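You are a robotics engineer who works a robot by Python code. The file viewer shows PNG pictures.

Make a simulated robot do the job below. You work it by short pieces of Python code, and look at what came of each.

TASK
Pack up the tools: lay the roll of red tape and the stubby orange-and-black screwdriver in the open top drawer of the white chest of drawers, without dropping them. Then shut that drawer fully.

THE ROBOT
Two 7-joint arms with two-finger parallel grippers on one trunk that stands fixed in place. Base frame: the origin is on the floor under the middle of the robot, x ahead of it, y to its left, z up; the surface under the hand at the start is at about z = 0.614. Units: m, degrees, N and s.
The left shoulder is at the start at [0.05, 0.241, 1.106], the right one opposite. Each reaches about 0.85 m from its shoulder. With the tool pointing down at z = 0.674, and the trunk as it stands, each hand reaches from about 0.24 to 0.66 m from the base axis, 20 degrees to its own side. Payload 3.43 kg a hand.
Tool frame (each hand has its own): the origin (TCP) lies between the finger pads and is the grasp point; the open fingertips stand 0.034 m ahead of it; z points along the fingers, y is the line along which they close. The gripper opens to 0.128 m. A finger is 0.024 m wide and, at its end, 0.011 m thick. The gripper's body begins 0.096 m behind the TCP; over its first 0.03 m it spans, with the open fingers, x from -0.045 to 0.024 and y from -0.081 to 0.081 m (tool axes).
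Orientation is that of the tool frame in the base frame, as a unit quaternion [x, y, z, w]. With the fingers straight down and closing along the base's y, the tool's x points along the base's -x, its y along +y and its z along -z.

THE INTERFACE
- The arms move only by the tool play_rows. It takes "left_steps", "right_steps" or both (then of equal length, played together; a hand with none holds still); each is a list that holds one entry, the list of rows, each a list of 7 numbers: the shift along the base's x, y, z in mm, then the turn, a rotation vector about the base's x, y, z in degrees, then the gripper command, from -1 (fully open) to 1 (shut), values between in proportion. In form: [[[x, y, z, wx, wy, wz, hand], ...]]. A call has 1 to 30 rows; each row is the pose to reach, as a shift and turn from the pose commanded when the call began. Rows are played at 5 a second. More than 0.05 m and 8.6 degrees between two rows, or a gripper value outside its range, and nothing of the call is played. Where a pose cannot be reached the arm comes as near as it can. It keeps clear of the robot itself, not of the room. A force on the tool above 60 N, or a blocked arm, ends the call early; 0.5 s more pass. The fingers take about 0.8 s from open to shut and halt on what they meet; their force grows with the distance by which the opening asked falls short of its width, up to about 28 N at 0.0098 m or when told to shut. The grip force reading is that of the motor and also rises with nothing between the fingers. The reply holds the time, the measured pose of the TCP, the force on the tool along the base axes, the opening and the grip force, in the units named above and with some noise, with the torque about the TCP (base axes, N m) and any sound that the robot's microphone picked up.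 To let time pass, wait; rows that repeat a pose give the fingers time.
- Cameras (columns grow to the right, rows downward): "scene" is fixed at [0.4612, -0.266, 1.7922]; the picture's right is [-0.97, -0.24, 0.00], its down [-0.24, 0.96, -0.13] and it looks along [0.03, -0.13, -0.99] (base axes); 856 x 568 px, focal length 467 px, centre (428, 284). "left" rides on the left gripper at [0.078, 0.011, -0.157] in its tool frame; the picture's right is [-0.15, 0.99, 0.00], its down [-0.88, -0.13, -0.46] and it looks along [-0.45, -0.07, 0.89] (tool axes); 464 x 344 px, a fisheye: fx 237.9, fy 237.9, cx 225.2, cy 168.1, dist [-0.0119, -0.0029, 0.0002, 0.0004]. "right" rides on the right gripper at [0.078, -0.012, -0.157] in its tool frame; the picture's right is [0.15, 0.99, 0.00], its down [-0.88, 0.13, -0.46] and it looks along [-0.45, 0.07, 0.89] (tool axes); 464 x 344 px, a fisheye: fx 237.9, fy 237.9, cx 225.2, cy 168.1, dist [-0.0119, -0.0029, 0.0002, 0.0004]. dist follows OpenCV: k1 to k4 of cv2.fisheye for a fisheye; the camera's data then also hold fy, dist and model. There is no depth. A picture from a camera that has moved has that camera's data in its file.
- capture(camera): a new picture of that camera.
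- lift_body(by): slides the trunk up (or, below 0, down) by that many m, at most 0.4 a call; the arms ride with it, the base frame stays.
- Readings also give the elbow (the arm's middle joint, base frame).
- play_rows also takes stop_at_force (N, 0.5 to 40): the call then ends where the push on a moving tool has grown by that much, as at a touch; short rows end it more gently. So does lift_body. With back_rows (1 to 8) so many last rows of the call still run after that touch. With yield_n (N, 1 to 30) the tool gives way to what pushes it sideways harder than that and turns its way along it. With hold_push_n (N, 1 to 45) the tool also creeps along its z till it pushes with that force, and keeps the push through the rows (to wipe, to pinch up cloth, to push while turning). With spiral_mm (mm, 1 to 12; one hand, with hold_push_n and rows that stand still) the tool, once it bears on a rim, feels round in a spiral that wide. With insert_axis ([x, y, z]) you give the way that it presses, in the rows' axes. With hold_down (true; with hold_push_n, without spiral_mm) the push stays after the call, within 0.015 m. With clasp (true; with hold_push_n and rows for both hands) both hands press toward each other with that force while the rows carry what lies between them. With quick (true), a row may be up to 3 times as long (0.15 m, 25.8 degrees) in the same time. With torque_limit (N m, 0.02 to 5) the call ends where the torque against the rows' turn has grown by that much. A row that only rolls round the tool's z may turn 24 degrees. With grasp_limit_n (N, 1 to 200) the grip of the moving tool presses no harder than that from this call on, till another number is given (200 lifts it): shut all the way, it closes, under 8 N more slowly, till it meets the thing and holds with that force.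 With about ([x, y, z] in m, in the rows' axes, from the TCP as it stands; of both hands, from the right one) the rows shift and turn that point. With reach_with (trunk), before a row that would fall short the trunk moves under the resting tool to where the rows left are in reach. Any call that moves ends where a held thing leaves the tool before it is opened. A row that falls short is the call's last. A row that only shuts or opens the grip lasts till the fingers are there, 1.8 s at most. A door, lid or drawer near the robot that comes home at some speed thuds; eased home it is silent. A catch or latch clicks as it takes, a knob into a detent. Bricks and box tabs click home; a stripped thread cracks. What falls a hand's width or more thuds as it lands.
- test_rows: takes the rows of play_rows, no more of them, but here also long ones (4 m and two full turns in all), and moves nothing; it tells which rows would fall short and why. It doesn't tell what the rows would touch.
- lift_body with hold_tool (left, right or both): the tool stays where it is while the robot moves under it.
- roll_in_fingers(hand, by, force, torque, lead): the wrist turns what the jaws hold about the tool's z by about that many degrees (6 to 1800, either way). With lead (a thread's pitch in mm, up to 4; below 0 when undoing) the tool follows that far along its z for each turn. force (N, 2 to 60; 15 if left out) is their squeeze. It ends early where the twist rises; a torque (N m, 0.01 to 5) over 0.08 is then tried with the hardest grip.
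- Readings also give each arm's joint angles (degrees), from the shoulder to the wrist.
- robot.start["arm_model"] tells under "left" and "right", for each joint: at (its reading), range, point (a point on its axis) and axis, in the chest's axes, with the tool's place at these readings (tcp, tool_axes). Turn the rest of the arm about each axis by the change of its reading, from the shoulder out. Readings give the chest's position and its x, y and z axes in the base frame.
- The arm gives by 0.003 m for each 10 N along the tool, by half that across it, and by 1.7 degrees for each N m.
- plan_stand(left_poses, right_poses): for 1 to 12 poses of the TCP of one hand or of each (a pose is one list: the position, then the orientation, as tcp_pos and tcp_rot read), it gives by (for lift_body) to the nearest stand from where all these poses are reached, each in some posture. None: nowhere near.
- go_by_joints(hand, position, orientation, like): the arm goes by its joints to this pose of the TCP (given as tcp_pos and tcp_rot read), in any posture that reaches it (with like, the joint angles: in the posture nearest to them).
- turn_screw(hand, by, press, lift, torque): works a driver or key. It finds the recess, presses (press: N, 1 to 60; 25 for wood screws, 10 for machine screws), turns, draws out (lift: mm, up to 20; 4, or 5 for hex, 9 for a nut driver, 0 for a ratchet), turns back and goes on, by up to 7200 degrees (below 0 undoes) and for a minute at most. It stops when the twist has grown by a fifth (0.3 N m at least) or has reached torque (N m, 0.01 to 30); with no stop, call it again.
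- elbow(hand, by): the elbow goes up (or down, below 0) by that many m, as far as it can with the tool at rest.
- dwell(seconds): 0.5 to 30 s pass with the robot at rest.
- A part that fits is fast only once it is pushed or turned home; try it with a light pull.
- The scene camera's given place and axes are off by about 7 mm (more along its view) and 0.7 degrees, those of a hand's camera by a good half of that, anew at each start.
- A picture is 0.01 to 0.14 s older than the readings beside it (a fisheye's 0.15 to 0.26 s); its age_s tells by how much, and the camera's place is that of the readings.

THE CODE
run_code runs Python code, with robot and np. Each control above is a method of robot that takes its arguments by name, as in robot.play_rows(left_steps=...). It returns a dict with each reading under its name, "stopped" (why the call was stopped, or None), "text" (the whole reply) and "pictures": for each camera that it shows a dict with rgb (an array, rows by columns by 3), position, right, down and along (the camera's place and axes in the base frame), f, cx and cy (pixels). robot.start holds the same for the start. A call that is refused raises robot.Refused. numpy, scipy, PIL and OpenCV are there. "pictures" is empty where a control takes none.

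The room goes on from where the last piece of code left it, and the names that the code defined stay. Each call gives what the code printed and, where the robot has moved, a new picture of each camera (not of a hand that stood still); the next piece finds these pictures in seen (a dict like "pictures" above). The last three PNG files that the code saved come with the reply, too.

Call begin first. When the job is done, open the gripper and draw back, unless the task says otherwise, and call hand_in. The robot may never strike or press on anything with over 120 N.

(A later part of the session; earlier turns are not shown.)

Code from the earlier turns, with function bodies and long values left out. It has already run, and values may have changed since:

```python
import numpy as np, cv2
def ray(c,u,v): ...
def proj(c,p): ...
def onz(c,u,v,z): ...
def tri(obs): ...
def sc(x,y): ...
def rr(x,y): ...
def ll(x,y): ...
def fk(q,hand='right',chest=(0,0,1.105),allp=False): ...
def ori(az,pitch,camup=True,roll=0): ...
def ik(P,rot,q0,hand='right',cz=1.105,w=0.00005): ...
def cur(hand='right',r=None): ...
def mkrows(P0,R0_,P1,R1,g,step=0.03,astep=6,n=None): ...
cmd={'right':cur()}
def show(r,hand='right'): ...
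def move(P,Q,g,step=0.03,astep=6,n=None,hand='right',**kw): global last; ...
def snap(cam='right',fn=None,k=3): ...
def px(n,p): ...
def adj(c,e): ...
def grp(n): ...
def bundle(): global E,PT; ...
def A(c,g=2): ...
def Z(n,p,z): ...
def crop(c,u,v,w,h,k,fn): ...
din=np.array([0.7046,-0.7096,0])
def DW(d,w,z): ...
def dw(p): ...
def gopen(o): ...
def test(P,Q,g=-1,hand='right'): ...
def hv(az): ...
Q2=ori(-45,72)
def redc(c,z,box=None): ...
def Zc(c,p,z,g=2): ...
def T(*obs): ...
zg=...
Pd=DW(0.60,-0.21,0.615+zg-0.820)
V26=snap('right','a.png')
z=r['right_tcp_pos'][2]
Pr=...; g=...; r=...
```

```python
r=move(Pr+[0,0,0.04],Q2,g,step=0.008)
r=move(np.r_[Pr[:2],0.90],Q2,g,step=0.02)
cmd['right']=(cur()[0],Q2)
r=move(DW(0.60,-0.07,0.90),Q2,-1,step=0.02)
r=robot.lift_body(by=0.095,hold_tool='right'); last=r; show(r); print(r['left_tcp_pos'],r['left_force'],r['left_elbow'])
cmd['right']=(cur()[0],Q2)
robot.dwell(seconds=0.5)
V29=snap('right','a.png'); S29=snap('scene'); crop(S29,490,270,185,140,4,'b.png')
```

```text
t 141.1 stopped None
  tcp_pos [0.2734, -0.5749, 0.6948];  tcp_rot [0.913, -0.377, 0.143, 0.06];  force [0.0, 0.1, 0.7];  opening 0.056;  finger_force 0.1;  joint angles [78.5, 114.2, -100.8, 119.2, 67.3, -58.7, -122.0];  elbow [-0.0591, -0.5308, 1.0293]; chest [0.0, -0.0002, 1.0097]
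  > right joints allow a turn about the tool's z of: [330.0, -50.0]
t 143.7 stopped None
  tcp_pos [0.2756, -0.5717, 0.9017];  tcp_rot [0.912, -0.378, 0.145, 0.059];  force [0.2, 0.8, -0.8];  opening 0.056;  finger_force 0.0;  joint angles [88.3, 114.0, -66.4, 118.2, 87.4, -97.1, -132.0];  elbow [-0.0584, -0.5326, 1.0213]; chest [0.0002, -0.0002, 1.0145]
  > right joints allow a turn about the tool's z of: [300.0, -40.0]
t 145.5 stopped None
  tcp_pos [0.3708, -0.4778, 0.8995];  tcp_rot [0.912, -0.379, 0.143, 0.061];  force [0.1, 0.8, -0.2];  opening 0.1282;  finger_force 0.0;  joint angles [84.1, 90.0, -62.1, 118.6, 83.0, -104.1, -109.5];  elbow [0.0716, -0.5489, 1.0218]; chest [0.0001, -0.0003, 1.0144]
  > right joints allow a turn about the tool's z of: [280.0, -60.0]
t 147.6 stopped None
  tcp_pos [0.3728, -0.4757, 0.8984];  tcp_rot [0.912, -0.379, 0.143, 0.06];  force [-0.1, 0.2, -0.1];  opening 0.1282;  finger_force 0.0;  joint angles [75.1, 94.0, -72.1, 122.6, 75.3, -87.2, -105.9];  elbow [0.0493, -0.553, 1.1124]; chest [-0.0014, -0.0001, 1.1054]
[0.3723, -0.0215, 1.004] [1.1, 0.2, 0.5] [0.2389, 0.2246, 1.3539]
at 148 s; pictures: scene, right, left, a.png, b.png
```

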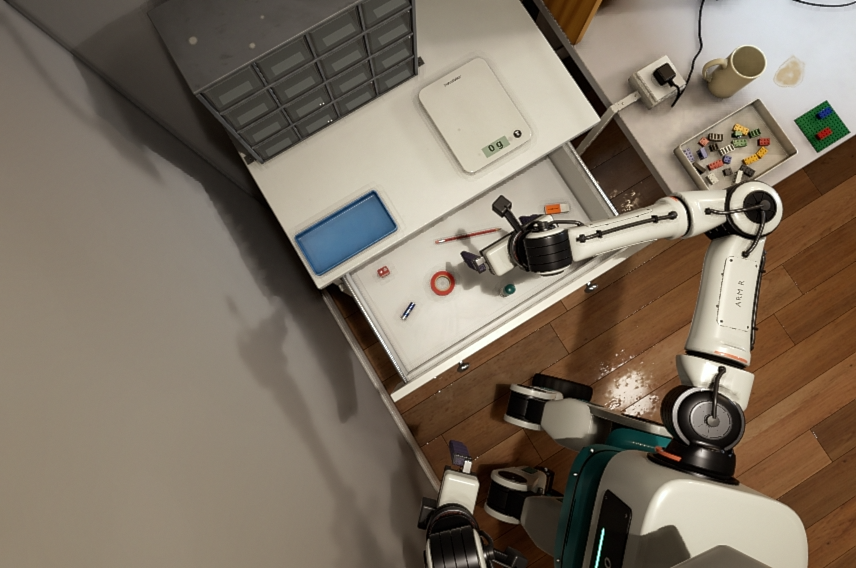

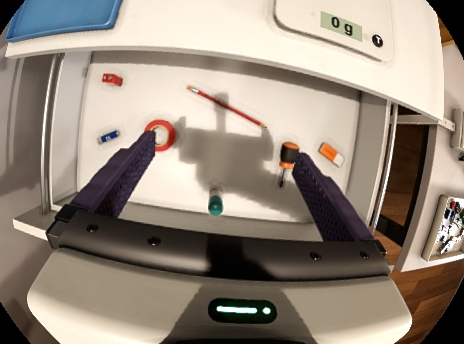

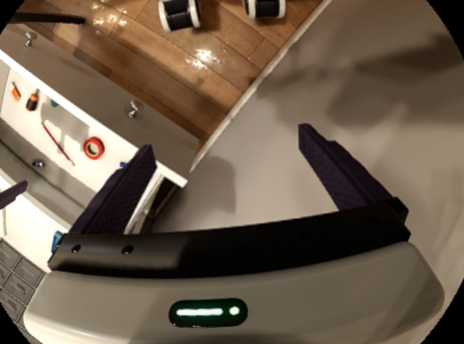

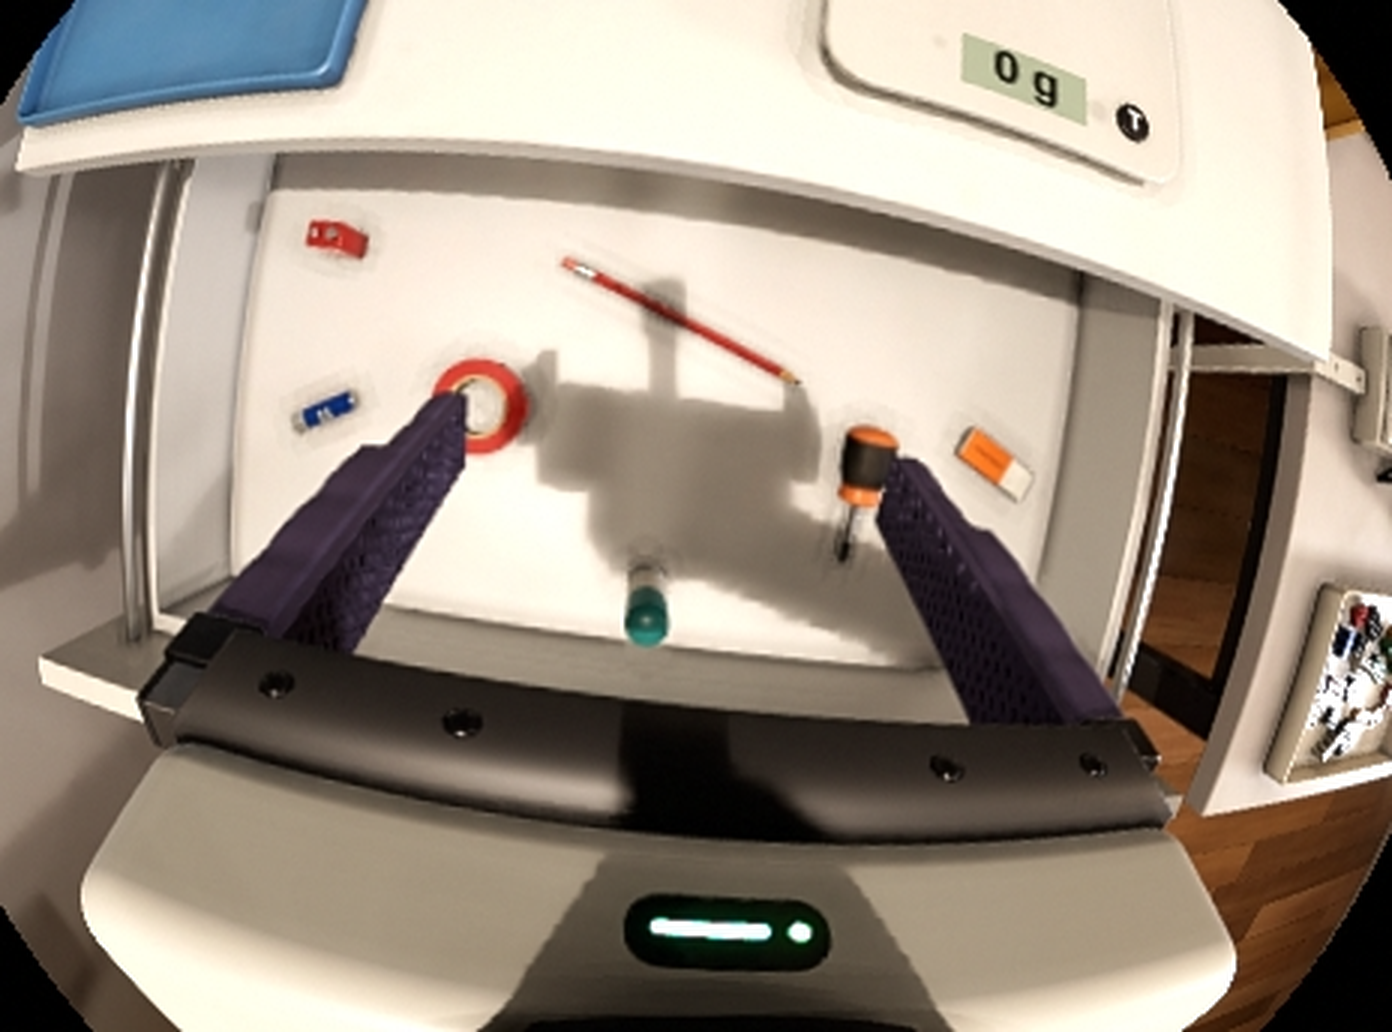

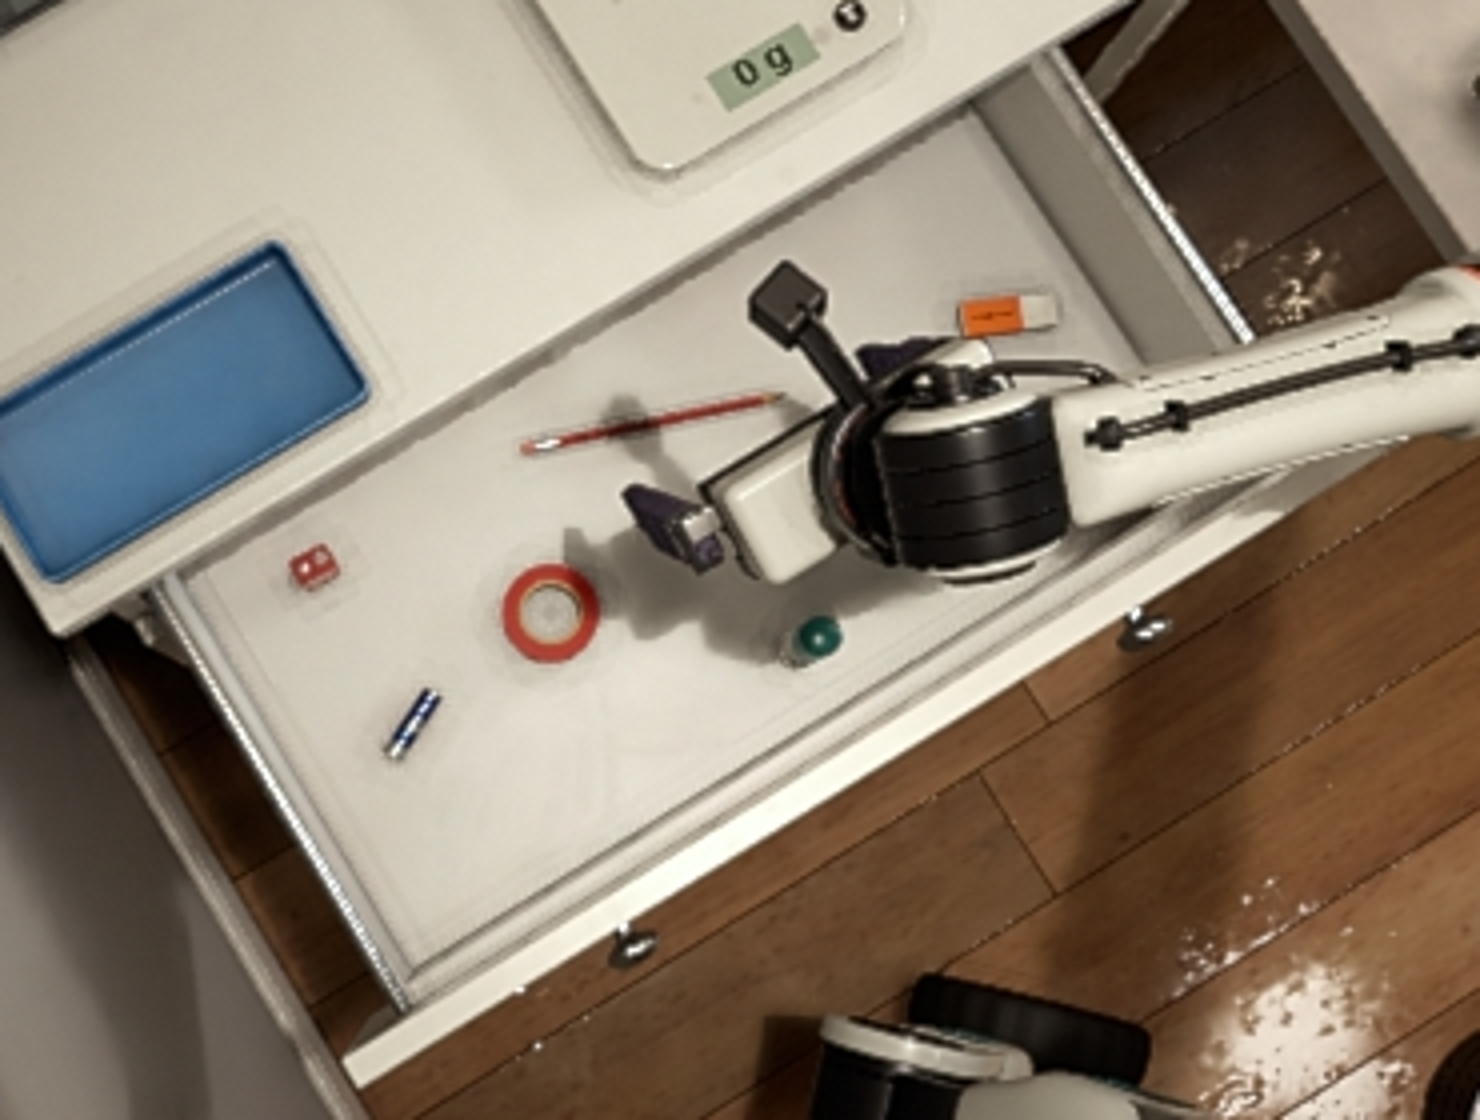

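```python
AZ=-45.2
cp=np.array([0.012,0,0.034])
def pushpose(d,w,z,p):
    Q=ori(AZ,p); return DW(d,w,z)-Q.apply(cp),Q
def pathrows(ps,g):
    P0,Q0=cmd['right']
    return [[float(x) for x in np.r_[(P-P0)*1000,(Q*Q0.inv()).as_rotvec(degrees=True),g]] for P,Q in ps]
for w,p in ((0.0,88),(0.02,88),(0.04,88),(0.02,82)):
    ps=[pushpose(0.55,w,0.85,p),pushpose(0.41,w,0.84,p),pushpose(0.41,w,0.79,p),pushpose(0.41,w,0.735,p),pushpose(0.5,w,0.735,80),pushpose(0.6,w,0.735,68),pushpose(0.76,w,0.735,62)]
    print(w,p,robot.test_rows(right_steps=[pathrows(ps,1)])['text'])
    q=last['right_joint angles']
    for P,Q in ps:
        q,e1,e2=ik(P,Q,q,w=2e-5); print('   ',q,e1,dw(fk(q,allp=True)[2][3]))
```

```text
0.0 88 every row is in reach
    [ 76.1  79.5 -72.  117.8  87.9 -94.8 -97.1] 0.0 [ 0.4726 -0.294   1.0929]
    [ 74.8  77.6 -72.7 143.5  88.5 -94.8 -69.5] 0.0011 [ 0.4773 -0.2855  1.0884]
    [ 67.8  77.6 -78.7 143.1  77.  -88.2 -69.4] 0.0 [ 0.4751 -0.2875  1.0762]
    [ 60.7  75.6 -84.6 139.7  65.8 -81.6 -69. ] 0.0 [ 0.4757 -0.2823  1.0595]
    [ 62.3  77.8 -84.  130.7  61.6 -79.8 -78.3] 0.0 [ 0.472  -0.291   1.0674]
    [ 62.4  77.1 -84.8 120.9  50.5 -76.2 -83.3] 0.0 [ 0.4735 -0.288   1.0656]
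    [  65.4   70.1  -83.3   90.3   53.   -64.4 -103.4] 0.0 [ 0.4886 -0.2544  1.0554]
0.02 88 every row is in reach
    [ 76.7  75.5 -72.2 115.9  87.2 -95.7 -95.2] 0.0 [ 0.4828 -0.2753  1.0888]
    [ 75.5  72.7 -73.3 141.5  87.7 -95.9 -66.9] 0.0 [ 0.4887 -0.2622  1.0829]
    [ 68.8  72.6 -78.8 140.6  77.1 -89.8 -67.3] 0.0 [ 0.4862 -0.2641  1.0683]
    [ 61.9  71.1 -84.4 137.4  66.5 -83.3 -67.3] 0.0 [ 0.4846 -0.2614  1.0506]
    [ 63.6  73.6 -84.1 128.6  62.  -81.7 -76.9] 0.0 [ 0.4813 -0.2717  1.0594]
    [ 63.9  73.3 -85.3 119.   50.8 -78.  -82.3] 0.0 [ 0.4819 -0.2703  1.0589]
    [  66.7   67.   -84.1   88.5   52.8  -65.7 -102.6] 0.0 [ 0.4941 -0.2387  1.0517]
0.04 88 every row is in reach
    [ 77.3  71.6 -72.5 113.8  86.6 -96.5 -93.5] 0.0 [ 0.4914 -0.2564  1.0854]
    [ 76.   67.9 -73.7 138.8  87.2 -96.9 -64.9] 0.0 [ 0.4979 -0.2383  1.0779]
    [ 69.5  67.9 -78.9 137.9  77.2 -91.1 -65.6] 0.0 [ 0.4948 -0.2412  1.0614]
    [ 62.9  66.7 -84.1 134.8  67.2 -84.9 -66. ] 0.0 [ 0.4918 -0.24    1.0427]
    [ 64.6  69.5 -84.1 126.3  62.4 -83.3 -75.7] 0.0 [ 0.489  -0.2521  1.0523]
    [ 65.1  69.5 -85.6 116.8  51.2 -79.6 -81.4] 0.0 [ 0.4892 -0.2519  1.0528]
    [  67.8   63.8  -84.6   86.5   52.6  -66.8 -101.9] 0.0 [ 0.4989 -0.2222  1.0483]
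0.02 82 right hand would fall short: row 2 (row 2: joint 4 at its end (1 is at the shoulder); short by 0.01 m and 0.0 degrees; another posture of the arm reaches the last pose; with reach_with the robot looks for a place from which the rows are in reach)
    [ 76.4  76.2 -72.7 121.6  81.4 -95.1 -90.6] 0.0 [ 0.481  -0.2787  1.089 ]
    [  74.7   68.7  -73.3  143.5   83.1 -100.2  -61.6] 0.0046 [ 0.4961 -0.2428  1.0761]
    [ 66.6  69.1 -78.4 143.5  70.6 -94.5 -61.5] 0.0024 [ 0.4913 -0.2486  1.0575]
    [ 59.3  68.3 -84.5 140.9  58.  -88.2 -61. ] 0.0 [ 0.4868 -0.2504  1.0387]
    [ 61.9  73.6 -82.2 128.6  61.8 -82.1 -77.1] 0.0 [ 0.4805 -0.2726  1.0572]
    [ 62.2  73.3 -83.4 119.   50.6 -78.4 -82.6] 0.0 [ 0.4811 -0.2711  1.0566]
    [  65.3   66.9  -82.1   88.5   52.3  -66.2 -103. ] 0.0 [ 0.4935 -0.239   1.0491]
at 148 s; pictures: scene
```

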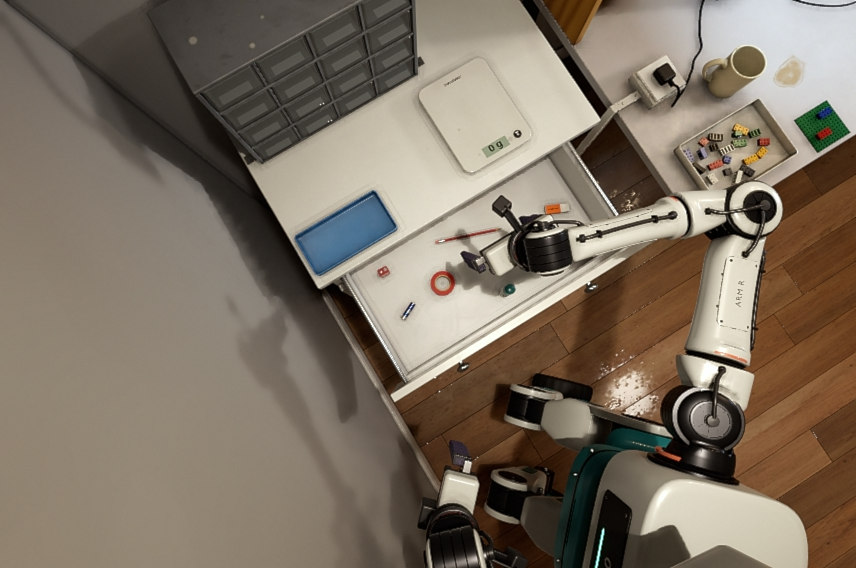

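```python
def ZS(u,v,z): return dw(onz(adj(S29,E[0]),305+(u+.5)/4-.5,130+(v+.5)/4-.5,z))
print(ZS(358,1086,0.793),ZS(700,872,0.793),ZS(1100,622,0.793),ZS(343,1060,0.793))
WP=0.025
r=move(*pushpose(0.55,WP,0.85,88),1,step=0.02,astep=3)
cmd['right']=(cur()[0],cmd['right'][1])
r=move(*pushpose(0.41,WP,0.835,88),1,step=0.014)
robot.dwell(seconds=0.5)
V30=snap('right','a.png'); print(r['left_tcp_pos'],r['left_force'])
```

```text
[0.4301 0.278  0.793 ] [0.4319 0.0628 0.793 ] [ 0.4339 -0.1955  0.793 ] [0.4459 0.2779 0.793 ]
t 149.7 stopped None
  tcp_pos [0.3964, -0.3635, 0.8852];  tcp_rot [0.923, -0.384, 0.015, 0.007];  force [0.3, 0.8, 0.8];  opening 0.0719;  finger_force 0.1;  joint angles [74.7, 74.2, -69.4, 114.9, 86.8, -97.0, -95.2];  elbow [0.1507, -0.5325, 1.0854]; chest [-0.0014, -0.0002, 1.1054]
  > right joints allow a turn about the tool's z of: [260.0, -70.0]
t 152.6 stopped None
  tcp_pos [0.2973, -0.2638, 0.8675];  tcp_rot [0.923, -0.385, 0.017, 0.008];  force [-0.3, -1.2, 0.1];  opening 0.0;  finger_force 15.8;  joint angles [71.6, 71.1, -70.6, 141.0, 85.8, -96.8, -66.2];  elbow [0.1625, -0.5293, 1.0756]; chest [0.0002, 0.0002, 1.1052]
  > right joints allow a turn about the tool's z of: [230.0, -100.0]
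[0.3717, -0.0219, 1.0044] [0.1, -0.6, 0.0]
at 153 s; pictures: scene, right, a.png
```

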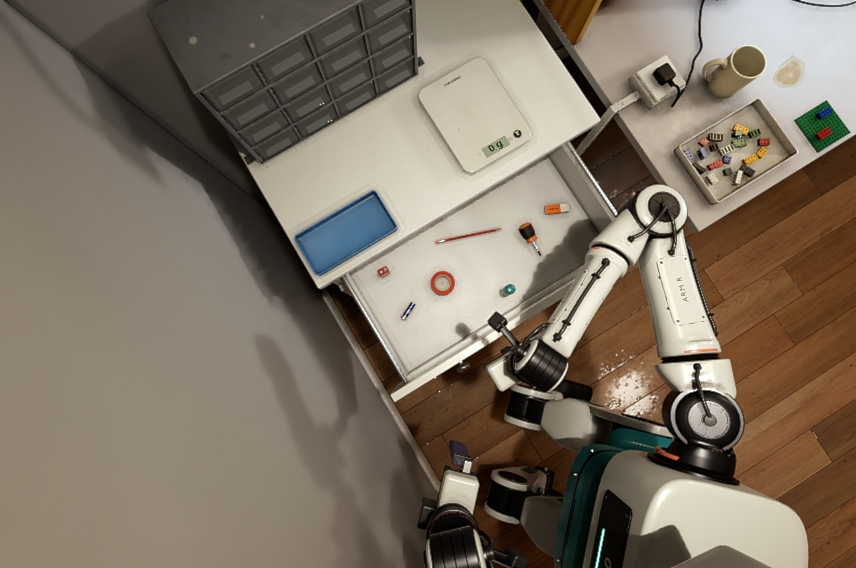

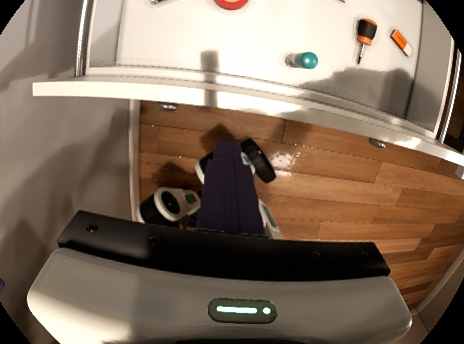

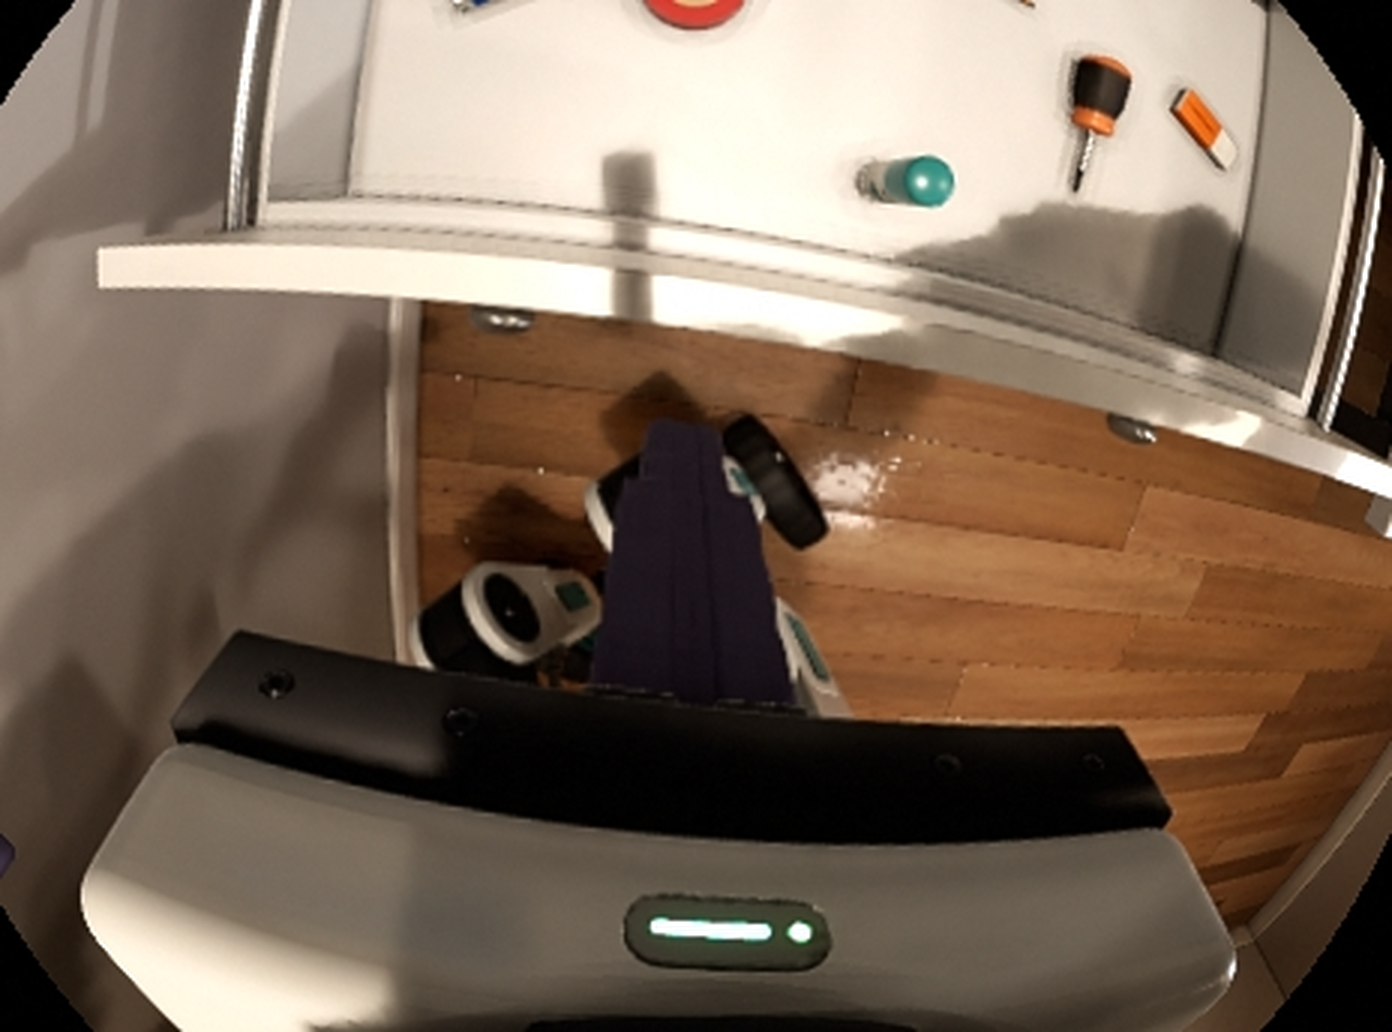

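```python
print(dw(Zc(V30,(690,327),0.793)),dw(Zc(V30,(99,286),0.793)))
print('glue top',T((V30,(928,181),2),(V29,(647,622),2),(V26,(408,588),2)))
cmd['right']=(cur()[0],cmd['right'][1])
r=move(*pushpose(0.41,WP,0.735,88),1,step=0.008,stop_at_force=5)
assert not r['stopped']
def tip(r): 
    P,Q=cur('right',r); return dw(P+Q.apply(cp))
r=move(*pushpose(0.422,WP,0.735,87),1,step=0.003,stop_at_force=5); print(tip(r))
if not r['stopped']:
    r=move(*pushpose(0.452,WP,0.735,84),1,n=30,stop_at_force=25); print(tip(r))
V31=snap('right','a.png',2); S31=snap('scene'); crop(S31,490,270,185,140,4,'b.png')
```

```text
[0.4303 0.0247 0.793 ] [0.4293 0.2792 0.793 ]
glue top (array([ 0.506 , -0.0783,  0.7062]), [0.0002, 0.0001, 0.0002])
t 157.5 stopped None
  tcp_pos [0.2961, -0.2644, 0.7695];  tcp_rot [0.923, -0.385, 0.016, 0.008];  force [-0.4, 0.4, 0.0];  opening 0.0;  finger_force 15.0;  joint angles [58.2, 69.7, -80.9, 136.6, 65.4, -84.6, -67.3];  elbow [0.1612, -0.5249, 1.0474]; chest [-0.0006, -0.0007, 1.1101]
  > right joints allow a turn about the tool's z of: [240.0, -100.0]
t 158.6 stopped None
  tcp_pos [0.3035, -0.2726, 0.7695];  tcp_rot [0.922, -0.386, 0.023, 0.009];  force [0.2, 0.3, 0.1];  opening 0.0;  finger_force 15.7;  joint angles [58.2, 70.6, -80.7, 135.5, 65.2, -83.9, -69.0];  elbow [0.1563, -0.5284, 1.0496]; chest [-0.0006, -0.0007, 1.1101]
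  > right joints allow a turn about the tool's z of: [240.0, -100.0]
[0.4209 0.0233 0.7361]
t 165.0 stopped None
  tcp_pos [0.3224, -0.2923, 0.7675];  tcp_rot [0.923, -0.382, 0.047, 0.019];  force [-1.6, 3.4, -0.8];  opening 0.0;  finger_force 15.5;  joint angles [58.4, 71.4, -80.4, 133.2, 63.1, -83.8, -71.9];  elbow [0.1528, -0.5296, 1.0526]; chest [-0.0007, -0.0006, 1.11]
  > right joints allow a turn about the tool's z of: [250.0, -100.0]
[0.45   0.0229 0.7349]
at 165 s; pictures: scene, right, a.png, b.png
```

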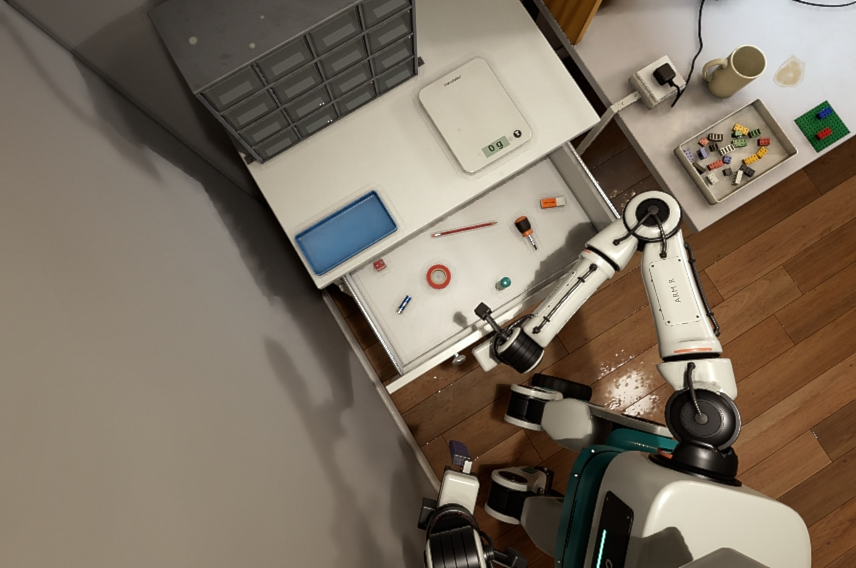

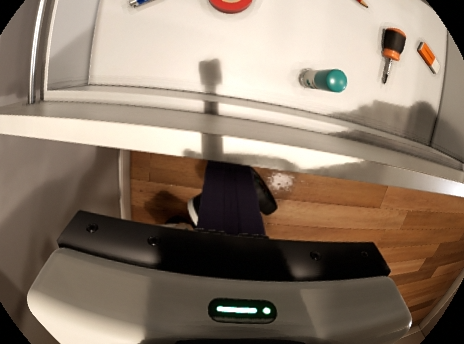

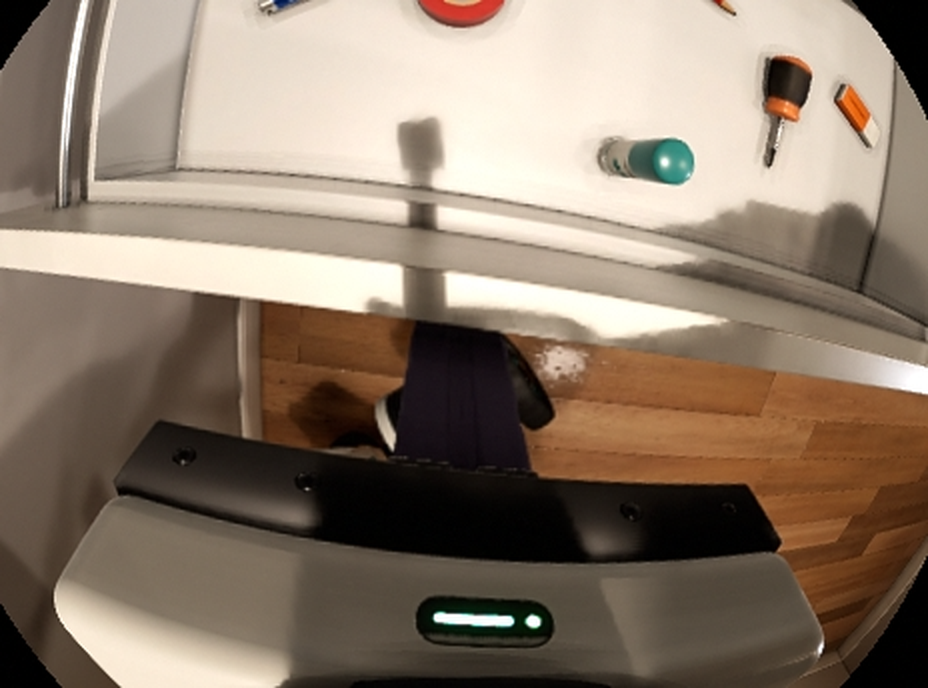

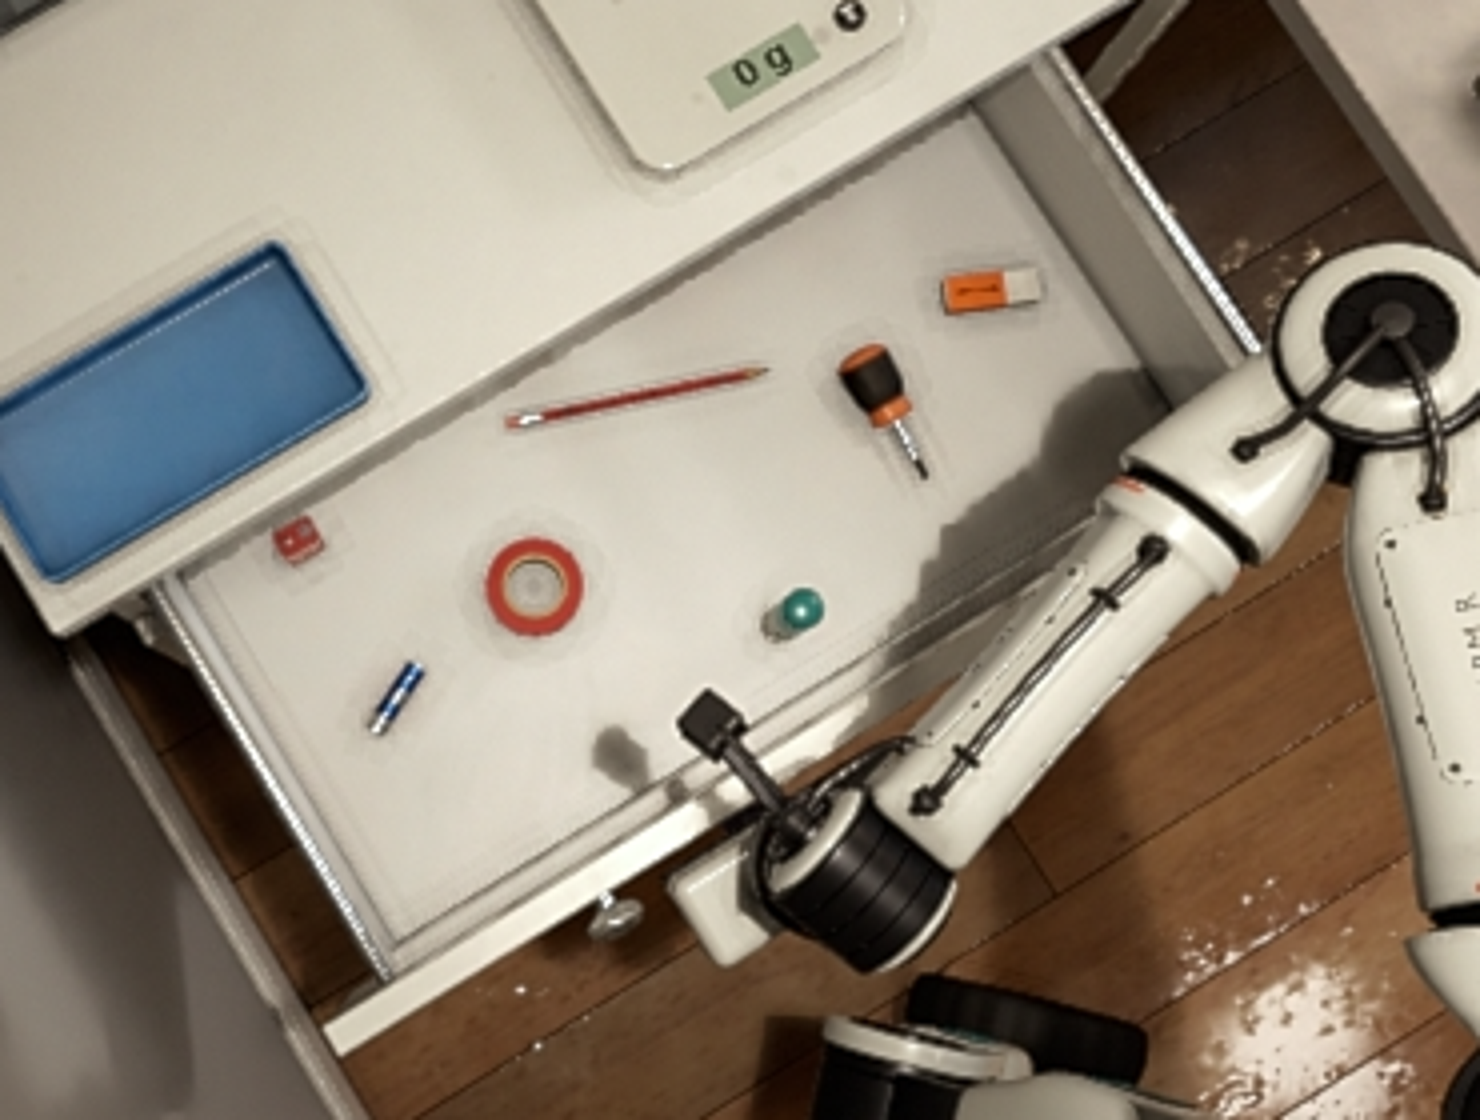

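```python
state={'d':0.452,'p':84}
def push(d1,p1,force=20,n=30,ease=True):
    global last
    d0,p0=state['d'],state['p']
    a=np.arange(1,n+1)/n
    if ease: a=(1-np.cos(np.pi*a))/2
    ps=[pushpose(d0+(d1-d0)*x,WP,0.735,p0+(p1-p0)*x) for x in a]
    r=robot.play_rows(right_steps=[pathrows(ps,1)],stop_at_force=force); last=r
    cmd['right']=ps[-1]; state.update(d=d1,p=p1)
    if r['stopped']:
        cmd['right']=cur(); state['d']=tip(r)[0]
    show(r); print('tip',tip(r),'push N',-np.array(r['right_force'])@din); return r
r=push(0.512,76)
if not r['stopped']: r=push(0.572,67)
V32=snap('right','a.png',2); S32=snap('scene'); crop(S32,490,270,185,140,4,'b.png')
```

```text
t 171.3 stopped None
  tcp_pos [0.3625, -0.3314, 0.765];  tcp_rot [0.917, -0.381, 0.106, 0.043];  force [-2.1, 3.5, -1.9];  opening 0.0;  finger_force 16.0;  joint angles [58.4, 72.3, -80.3, 128.5, 56.7, -83.0, -75.9];  elbow [0.1497, -0.534, 1.0529]; chest [-0.0005, -0.0007, 1.11]
  > right joints allow a turn about the tool's z of: [250.0, -100.0]
tip [0.51   0.0238 0.7346] push N 3.96326
t 177.6 stopped None
  tcp_pos [0.4007, -0.3711, 0.7612];  tcp_rot [0.906, -0.375, 0.179, 0.075];  force [-2.3, 2.8, -0.3];  opening 0.0;  finger_force 15.3;  joint angles [57.6, 72.1, -80.9, 123.9, 47.0, -81.6, -77.7];  elbow [0.1484, -0.5326, 1.0517]; chest [-0.0007, -0.0005, 1.1101]
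  > right joints allow a turn about the tool's z of: [330.0, -100.0]
tip [0.5697 0.0229 0.7343] push N 3.6074599999999997
at 178 s; pictures: scene, right, a.png, b.png
```

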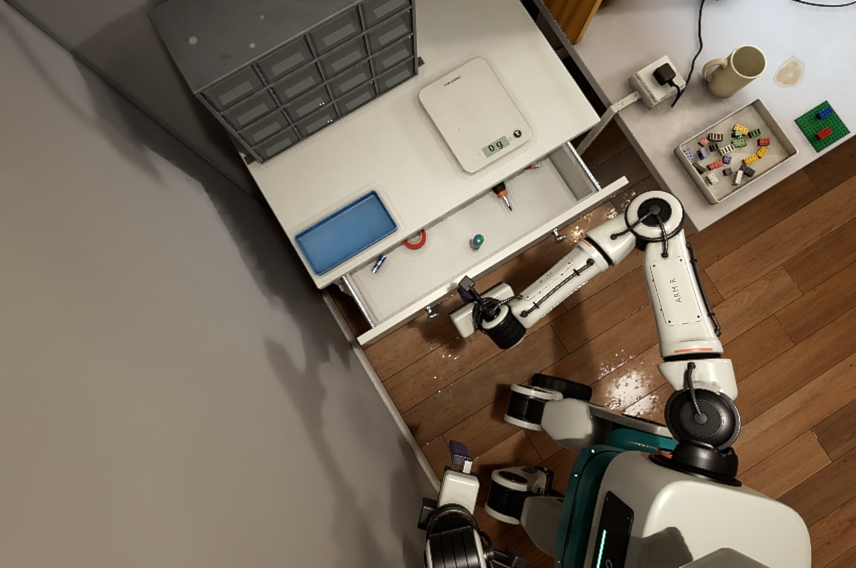

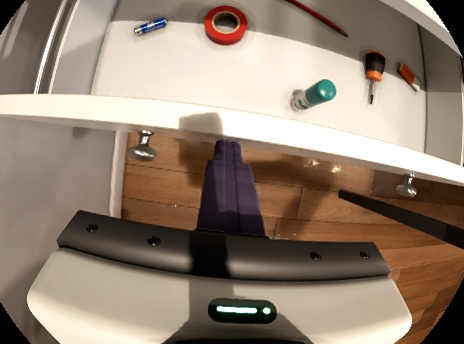

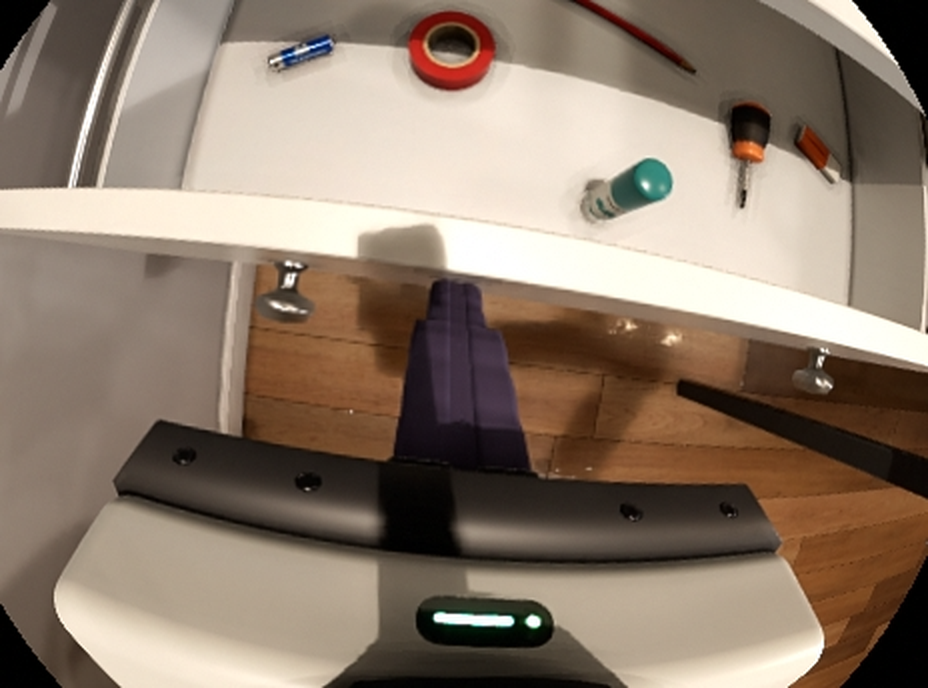

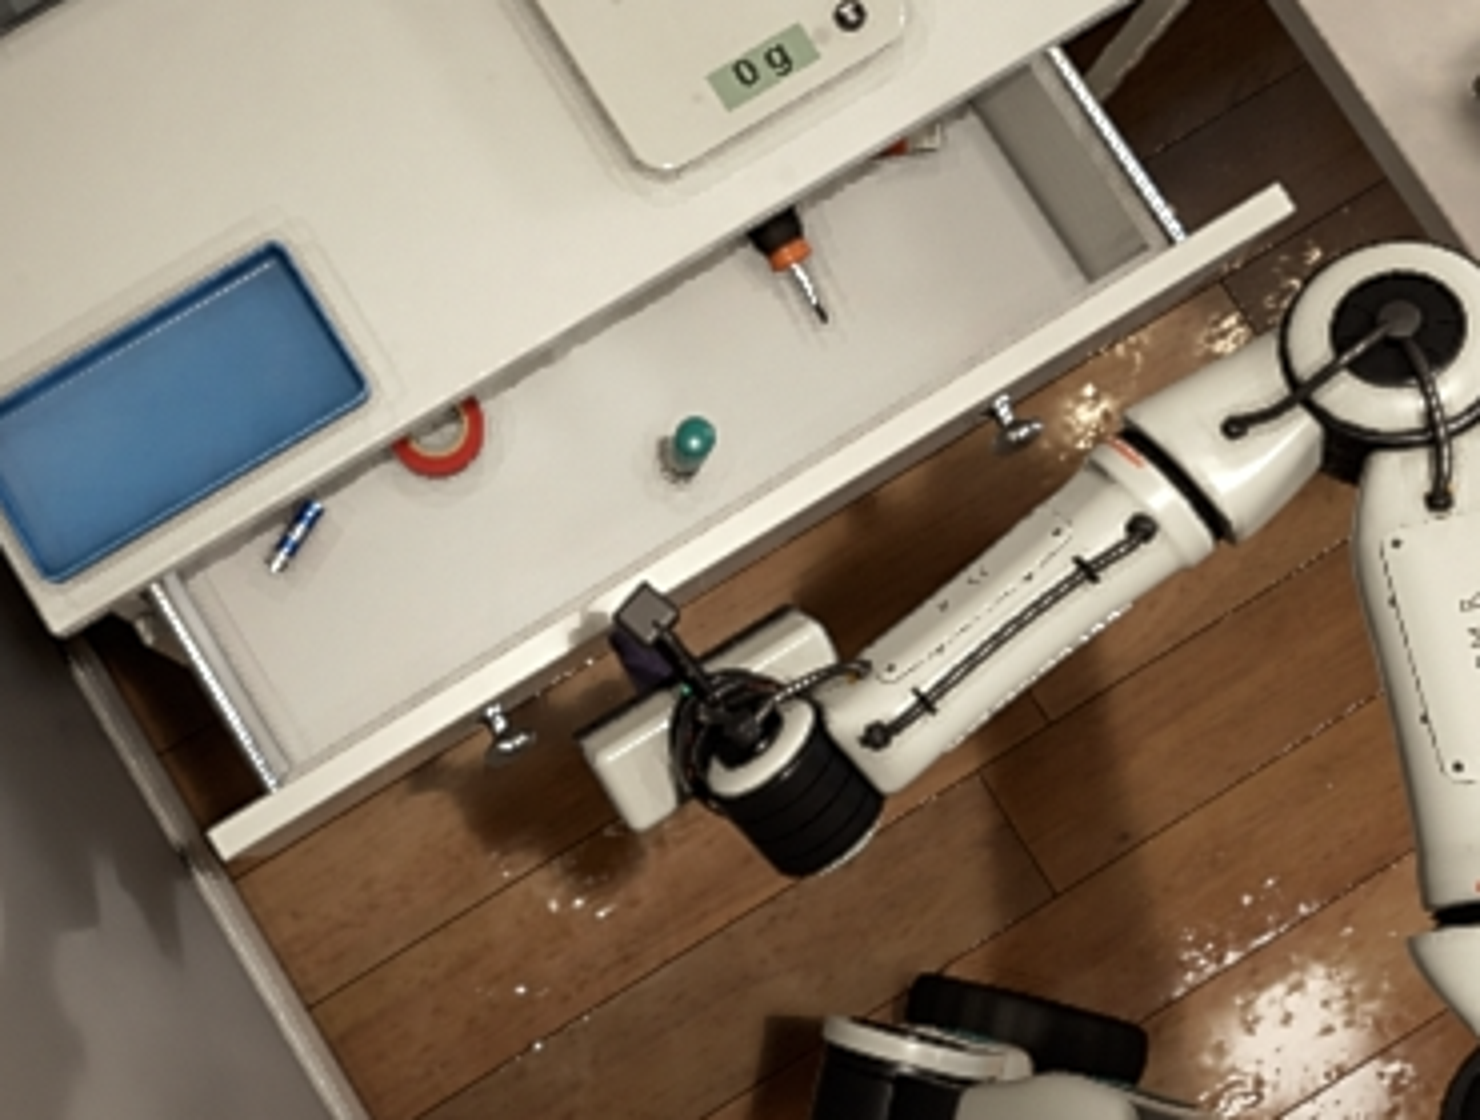

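```python
r=push(0.632,59)
if not r['stopped']: r=push(0.68,53)
V33=snap('right','a.png',2); S33=snap('scene'); crop(S33,490,270,185,140,4,'b.png')
```

```text
t 183.8 stopped None
  tcp_pos [0.4409, -0.4103, 0.7584];  tcp_rot [0.891, -0.37, 0.244, 0.102];  force [-3.0, 2.8, 1.3];  opening 0.0;  finger_force 16.0;  joint angles [56.7, 71.1, -81.5, 117.5, 38.2, -78.7, -79.2];  elbow [0.1499, -0.5288, 1.0484]; chest [-0.0008, -0.0006, 1.1101]
  > right joints allow a turn about the tool's z of: [330.0, -100.0]
tip [0.6295 0.0238 0.7353] push N 4.10068
t 190.2 stopped None
  tcp_pos [0.4734, -0.4428, 0.7556];  tcp_rot [0.878, -0.363, 0.29, 0.119];  force [-2.8, 2.6, -0.9];  opening 0.0;  finger_force 15.6;  joint angles [57.8, 70.0, -84.0, 111.2, 32.2, -74.5, -79.7];  elbow [0.1563, -0.5255, 1.0465]; chest [0.0006, -0.0011, 1.1098]
  > right joints allow a turn about the tool's z of: [340.0, -100.0]
tip [0.6776 0.0241 0.7354] push N 3.81784
at 190 s; pictures: scene, right, a.png, b.png
```

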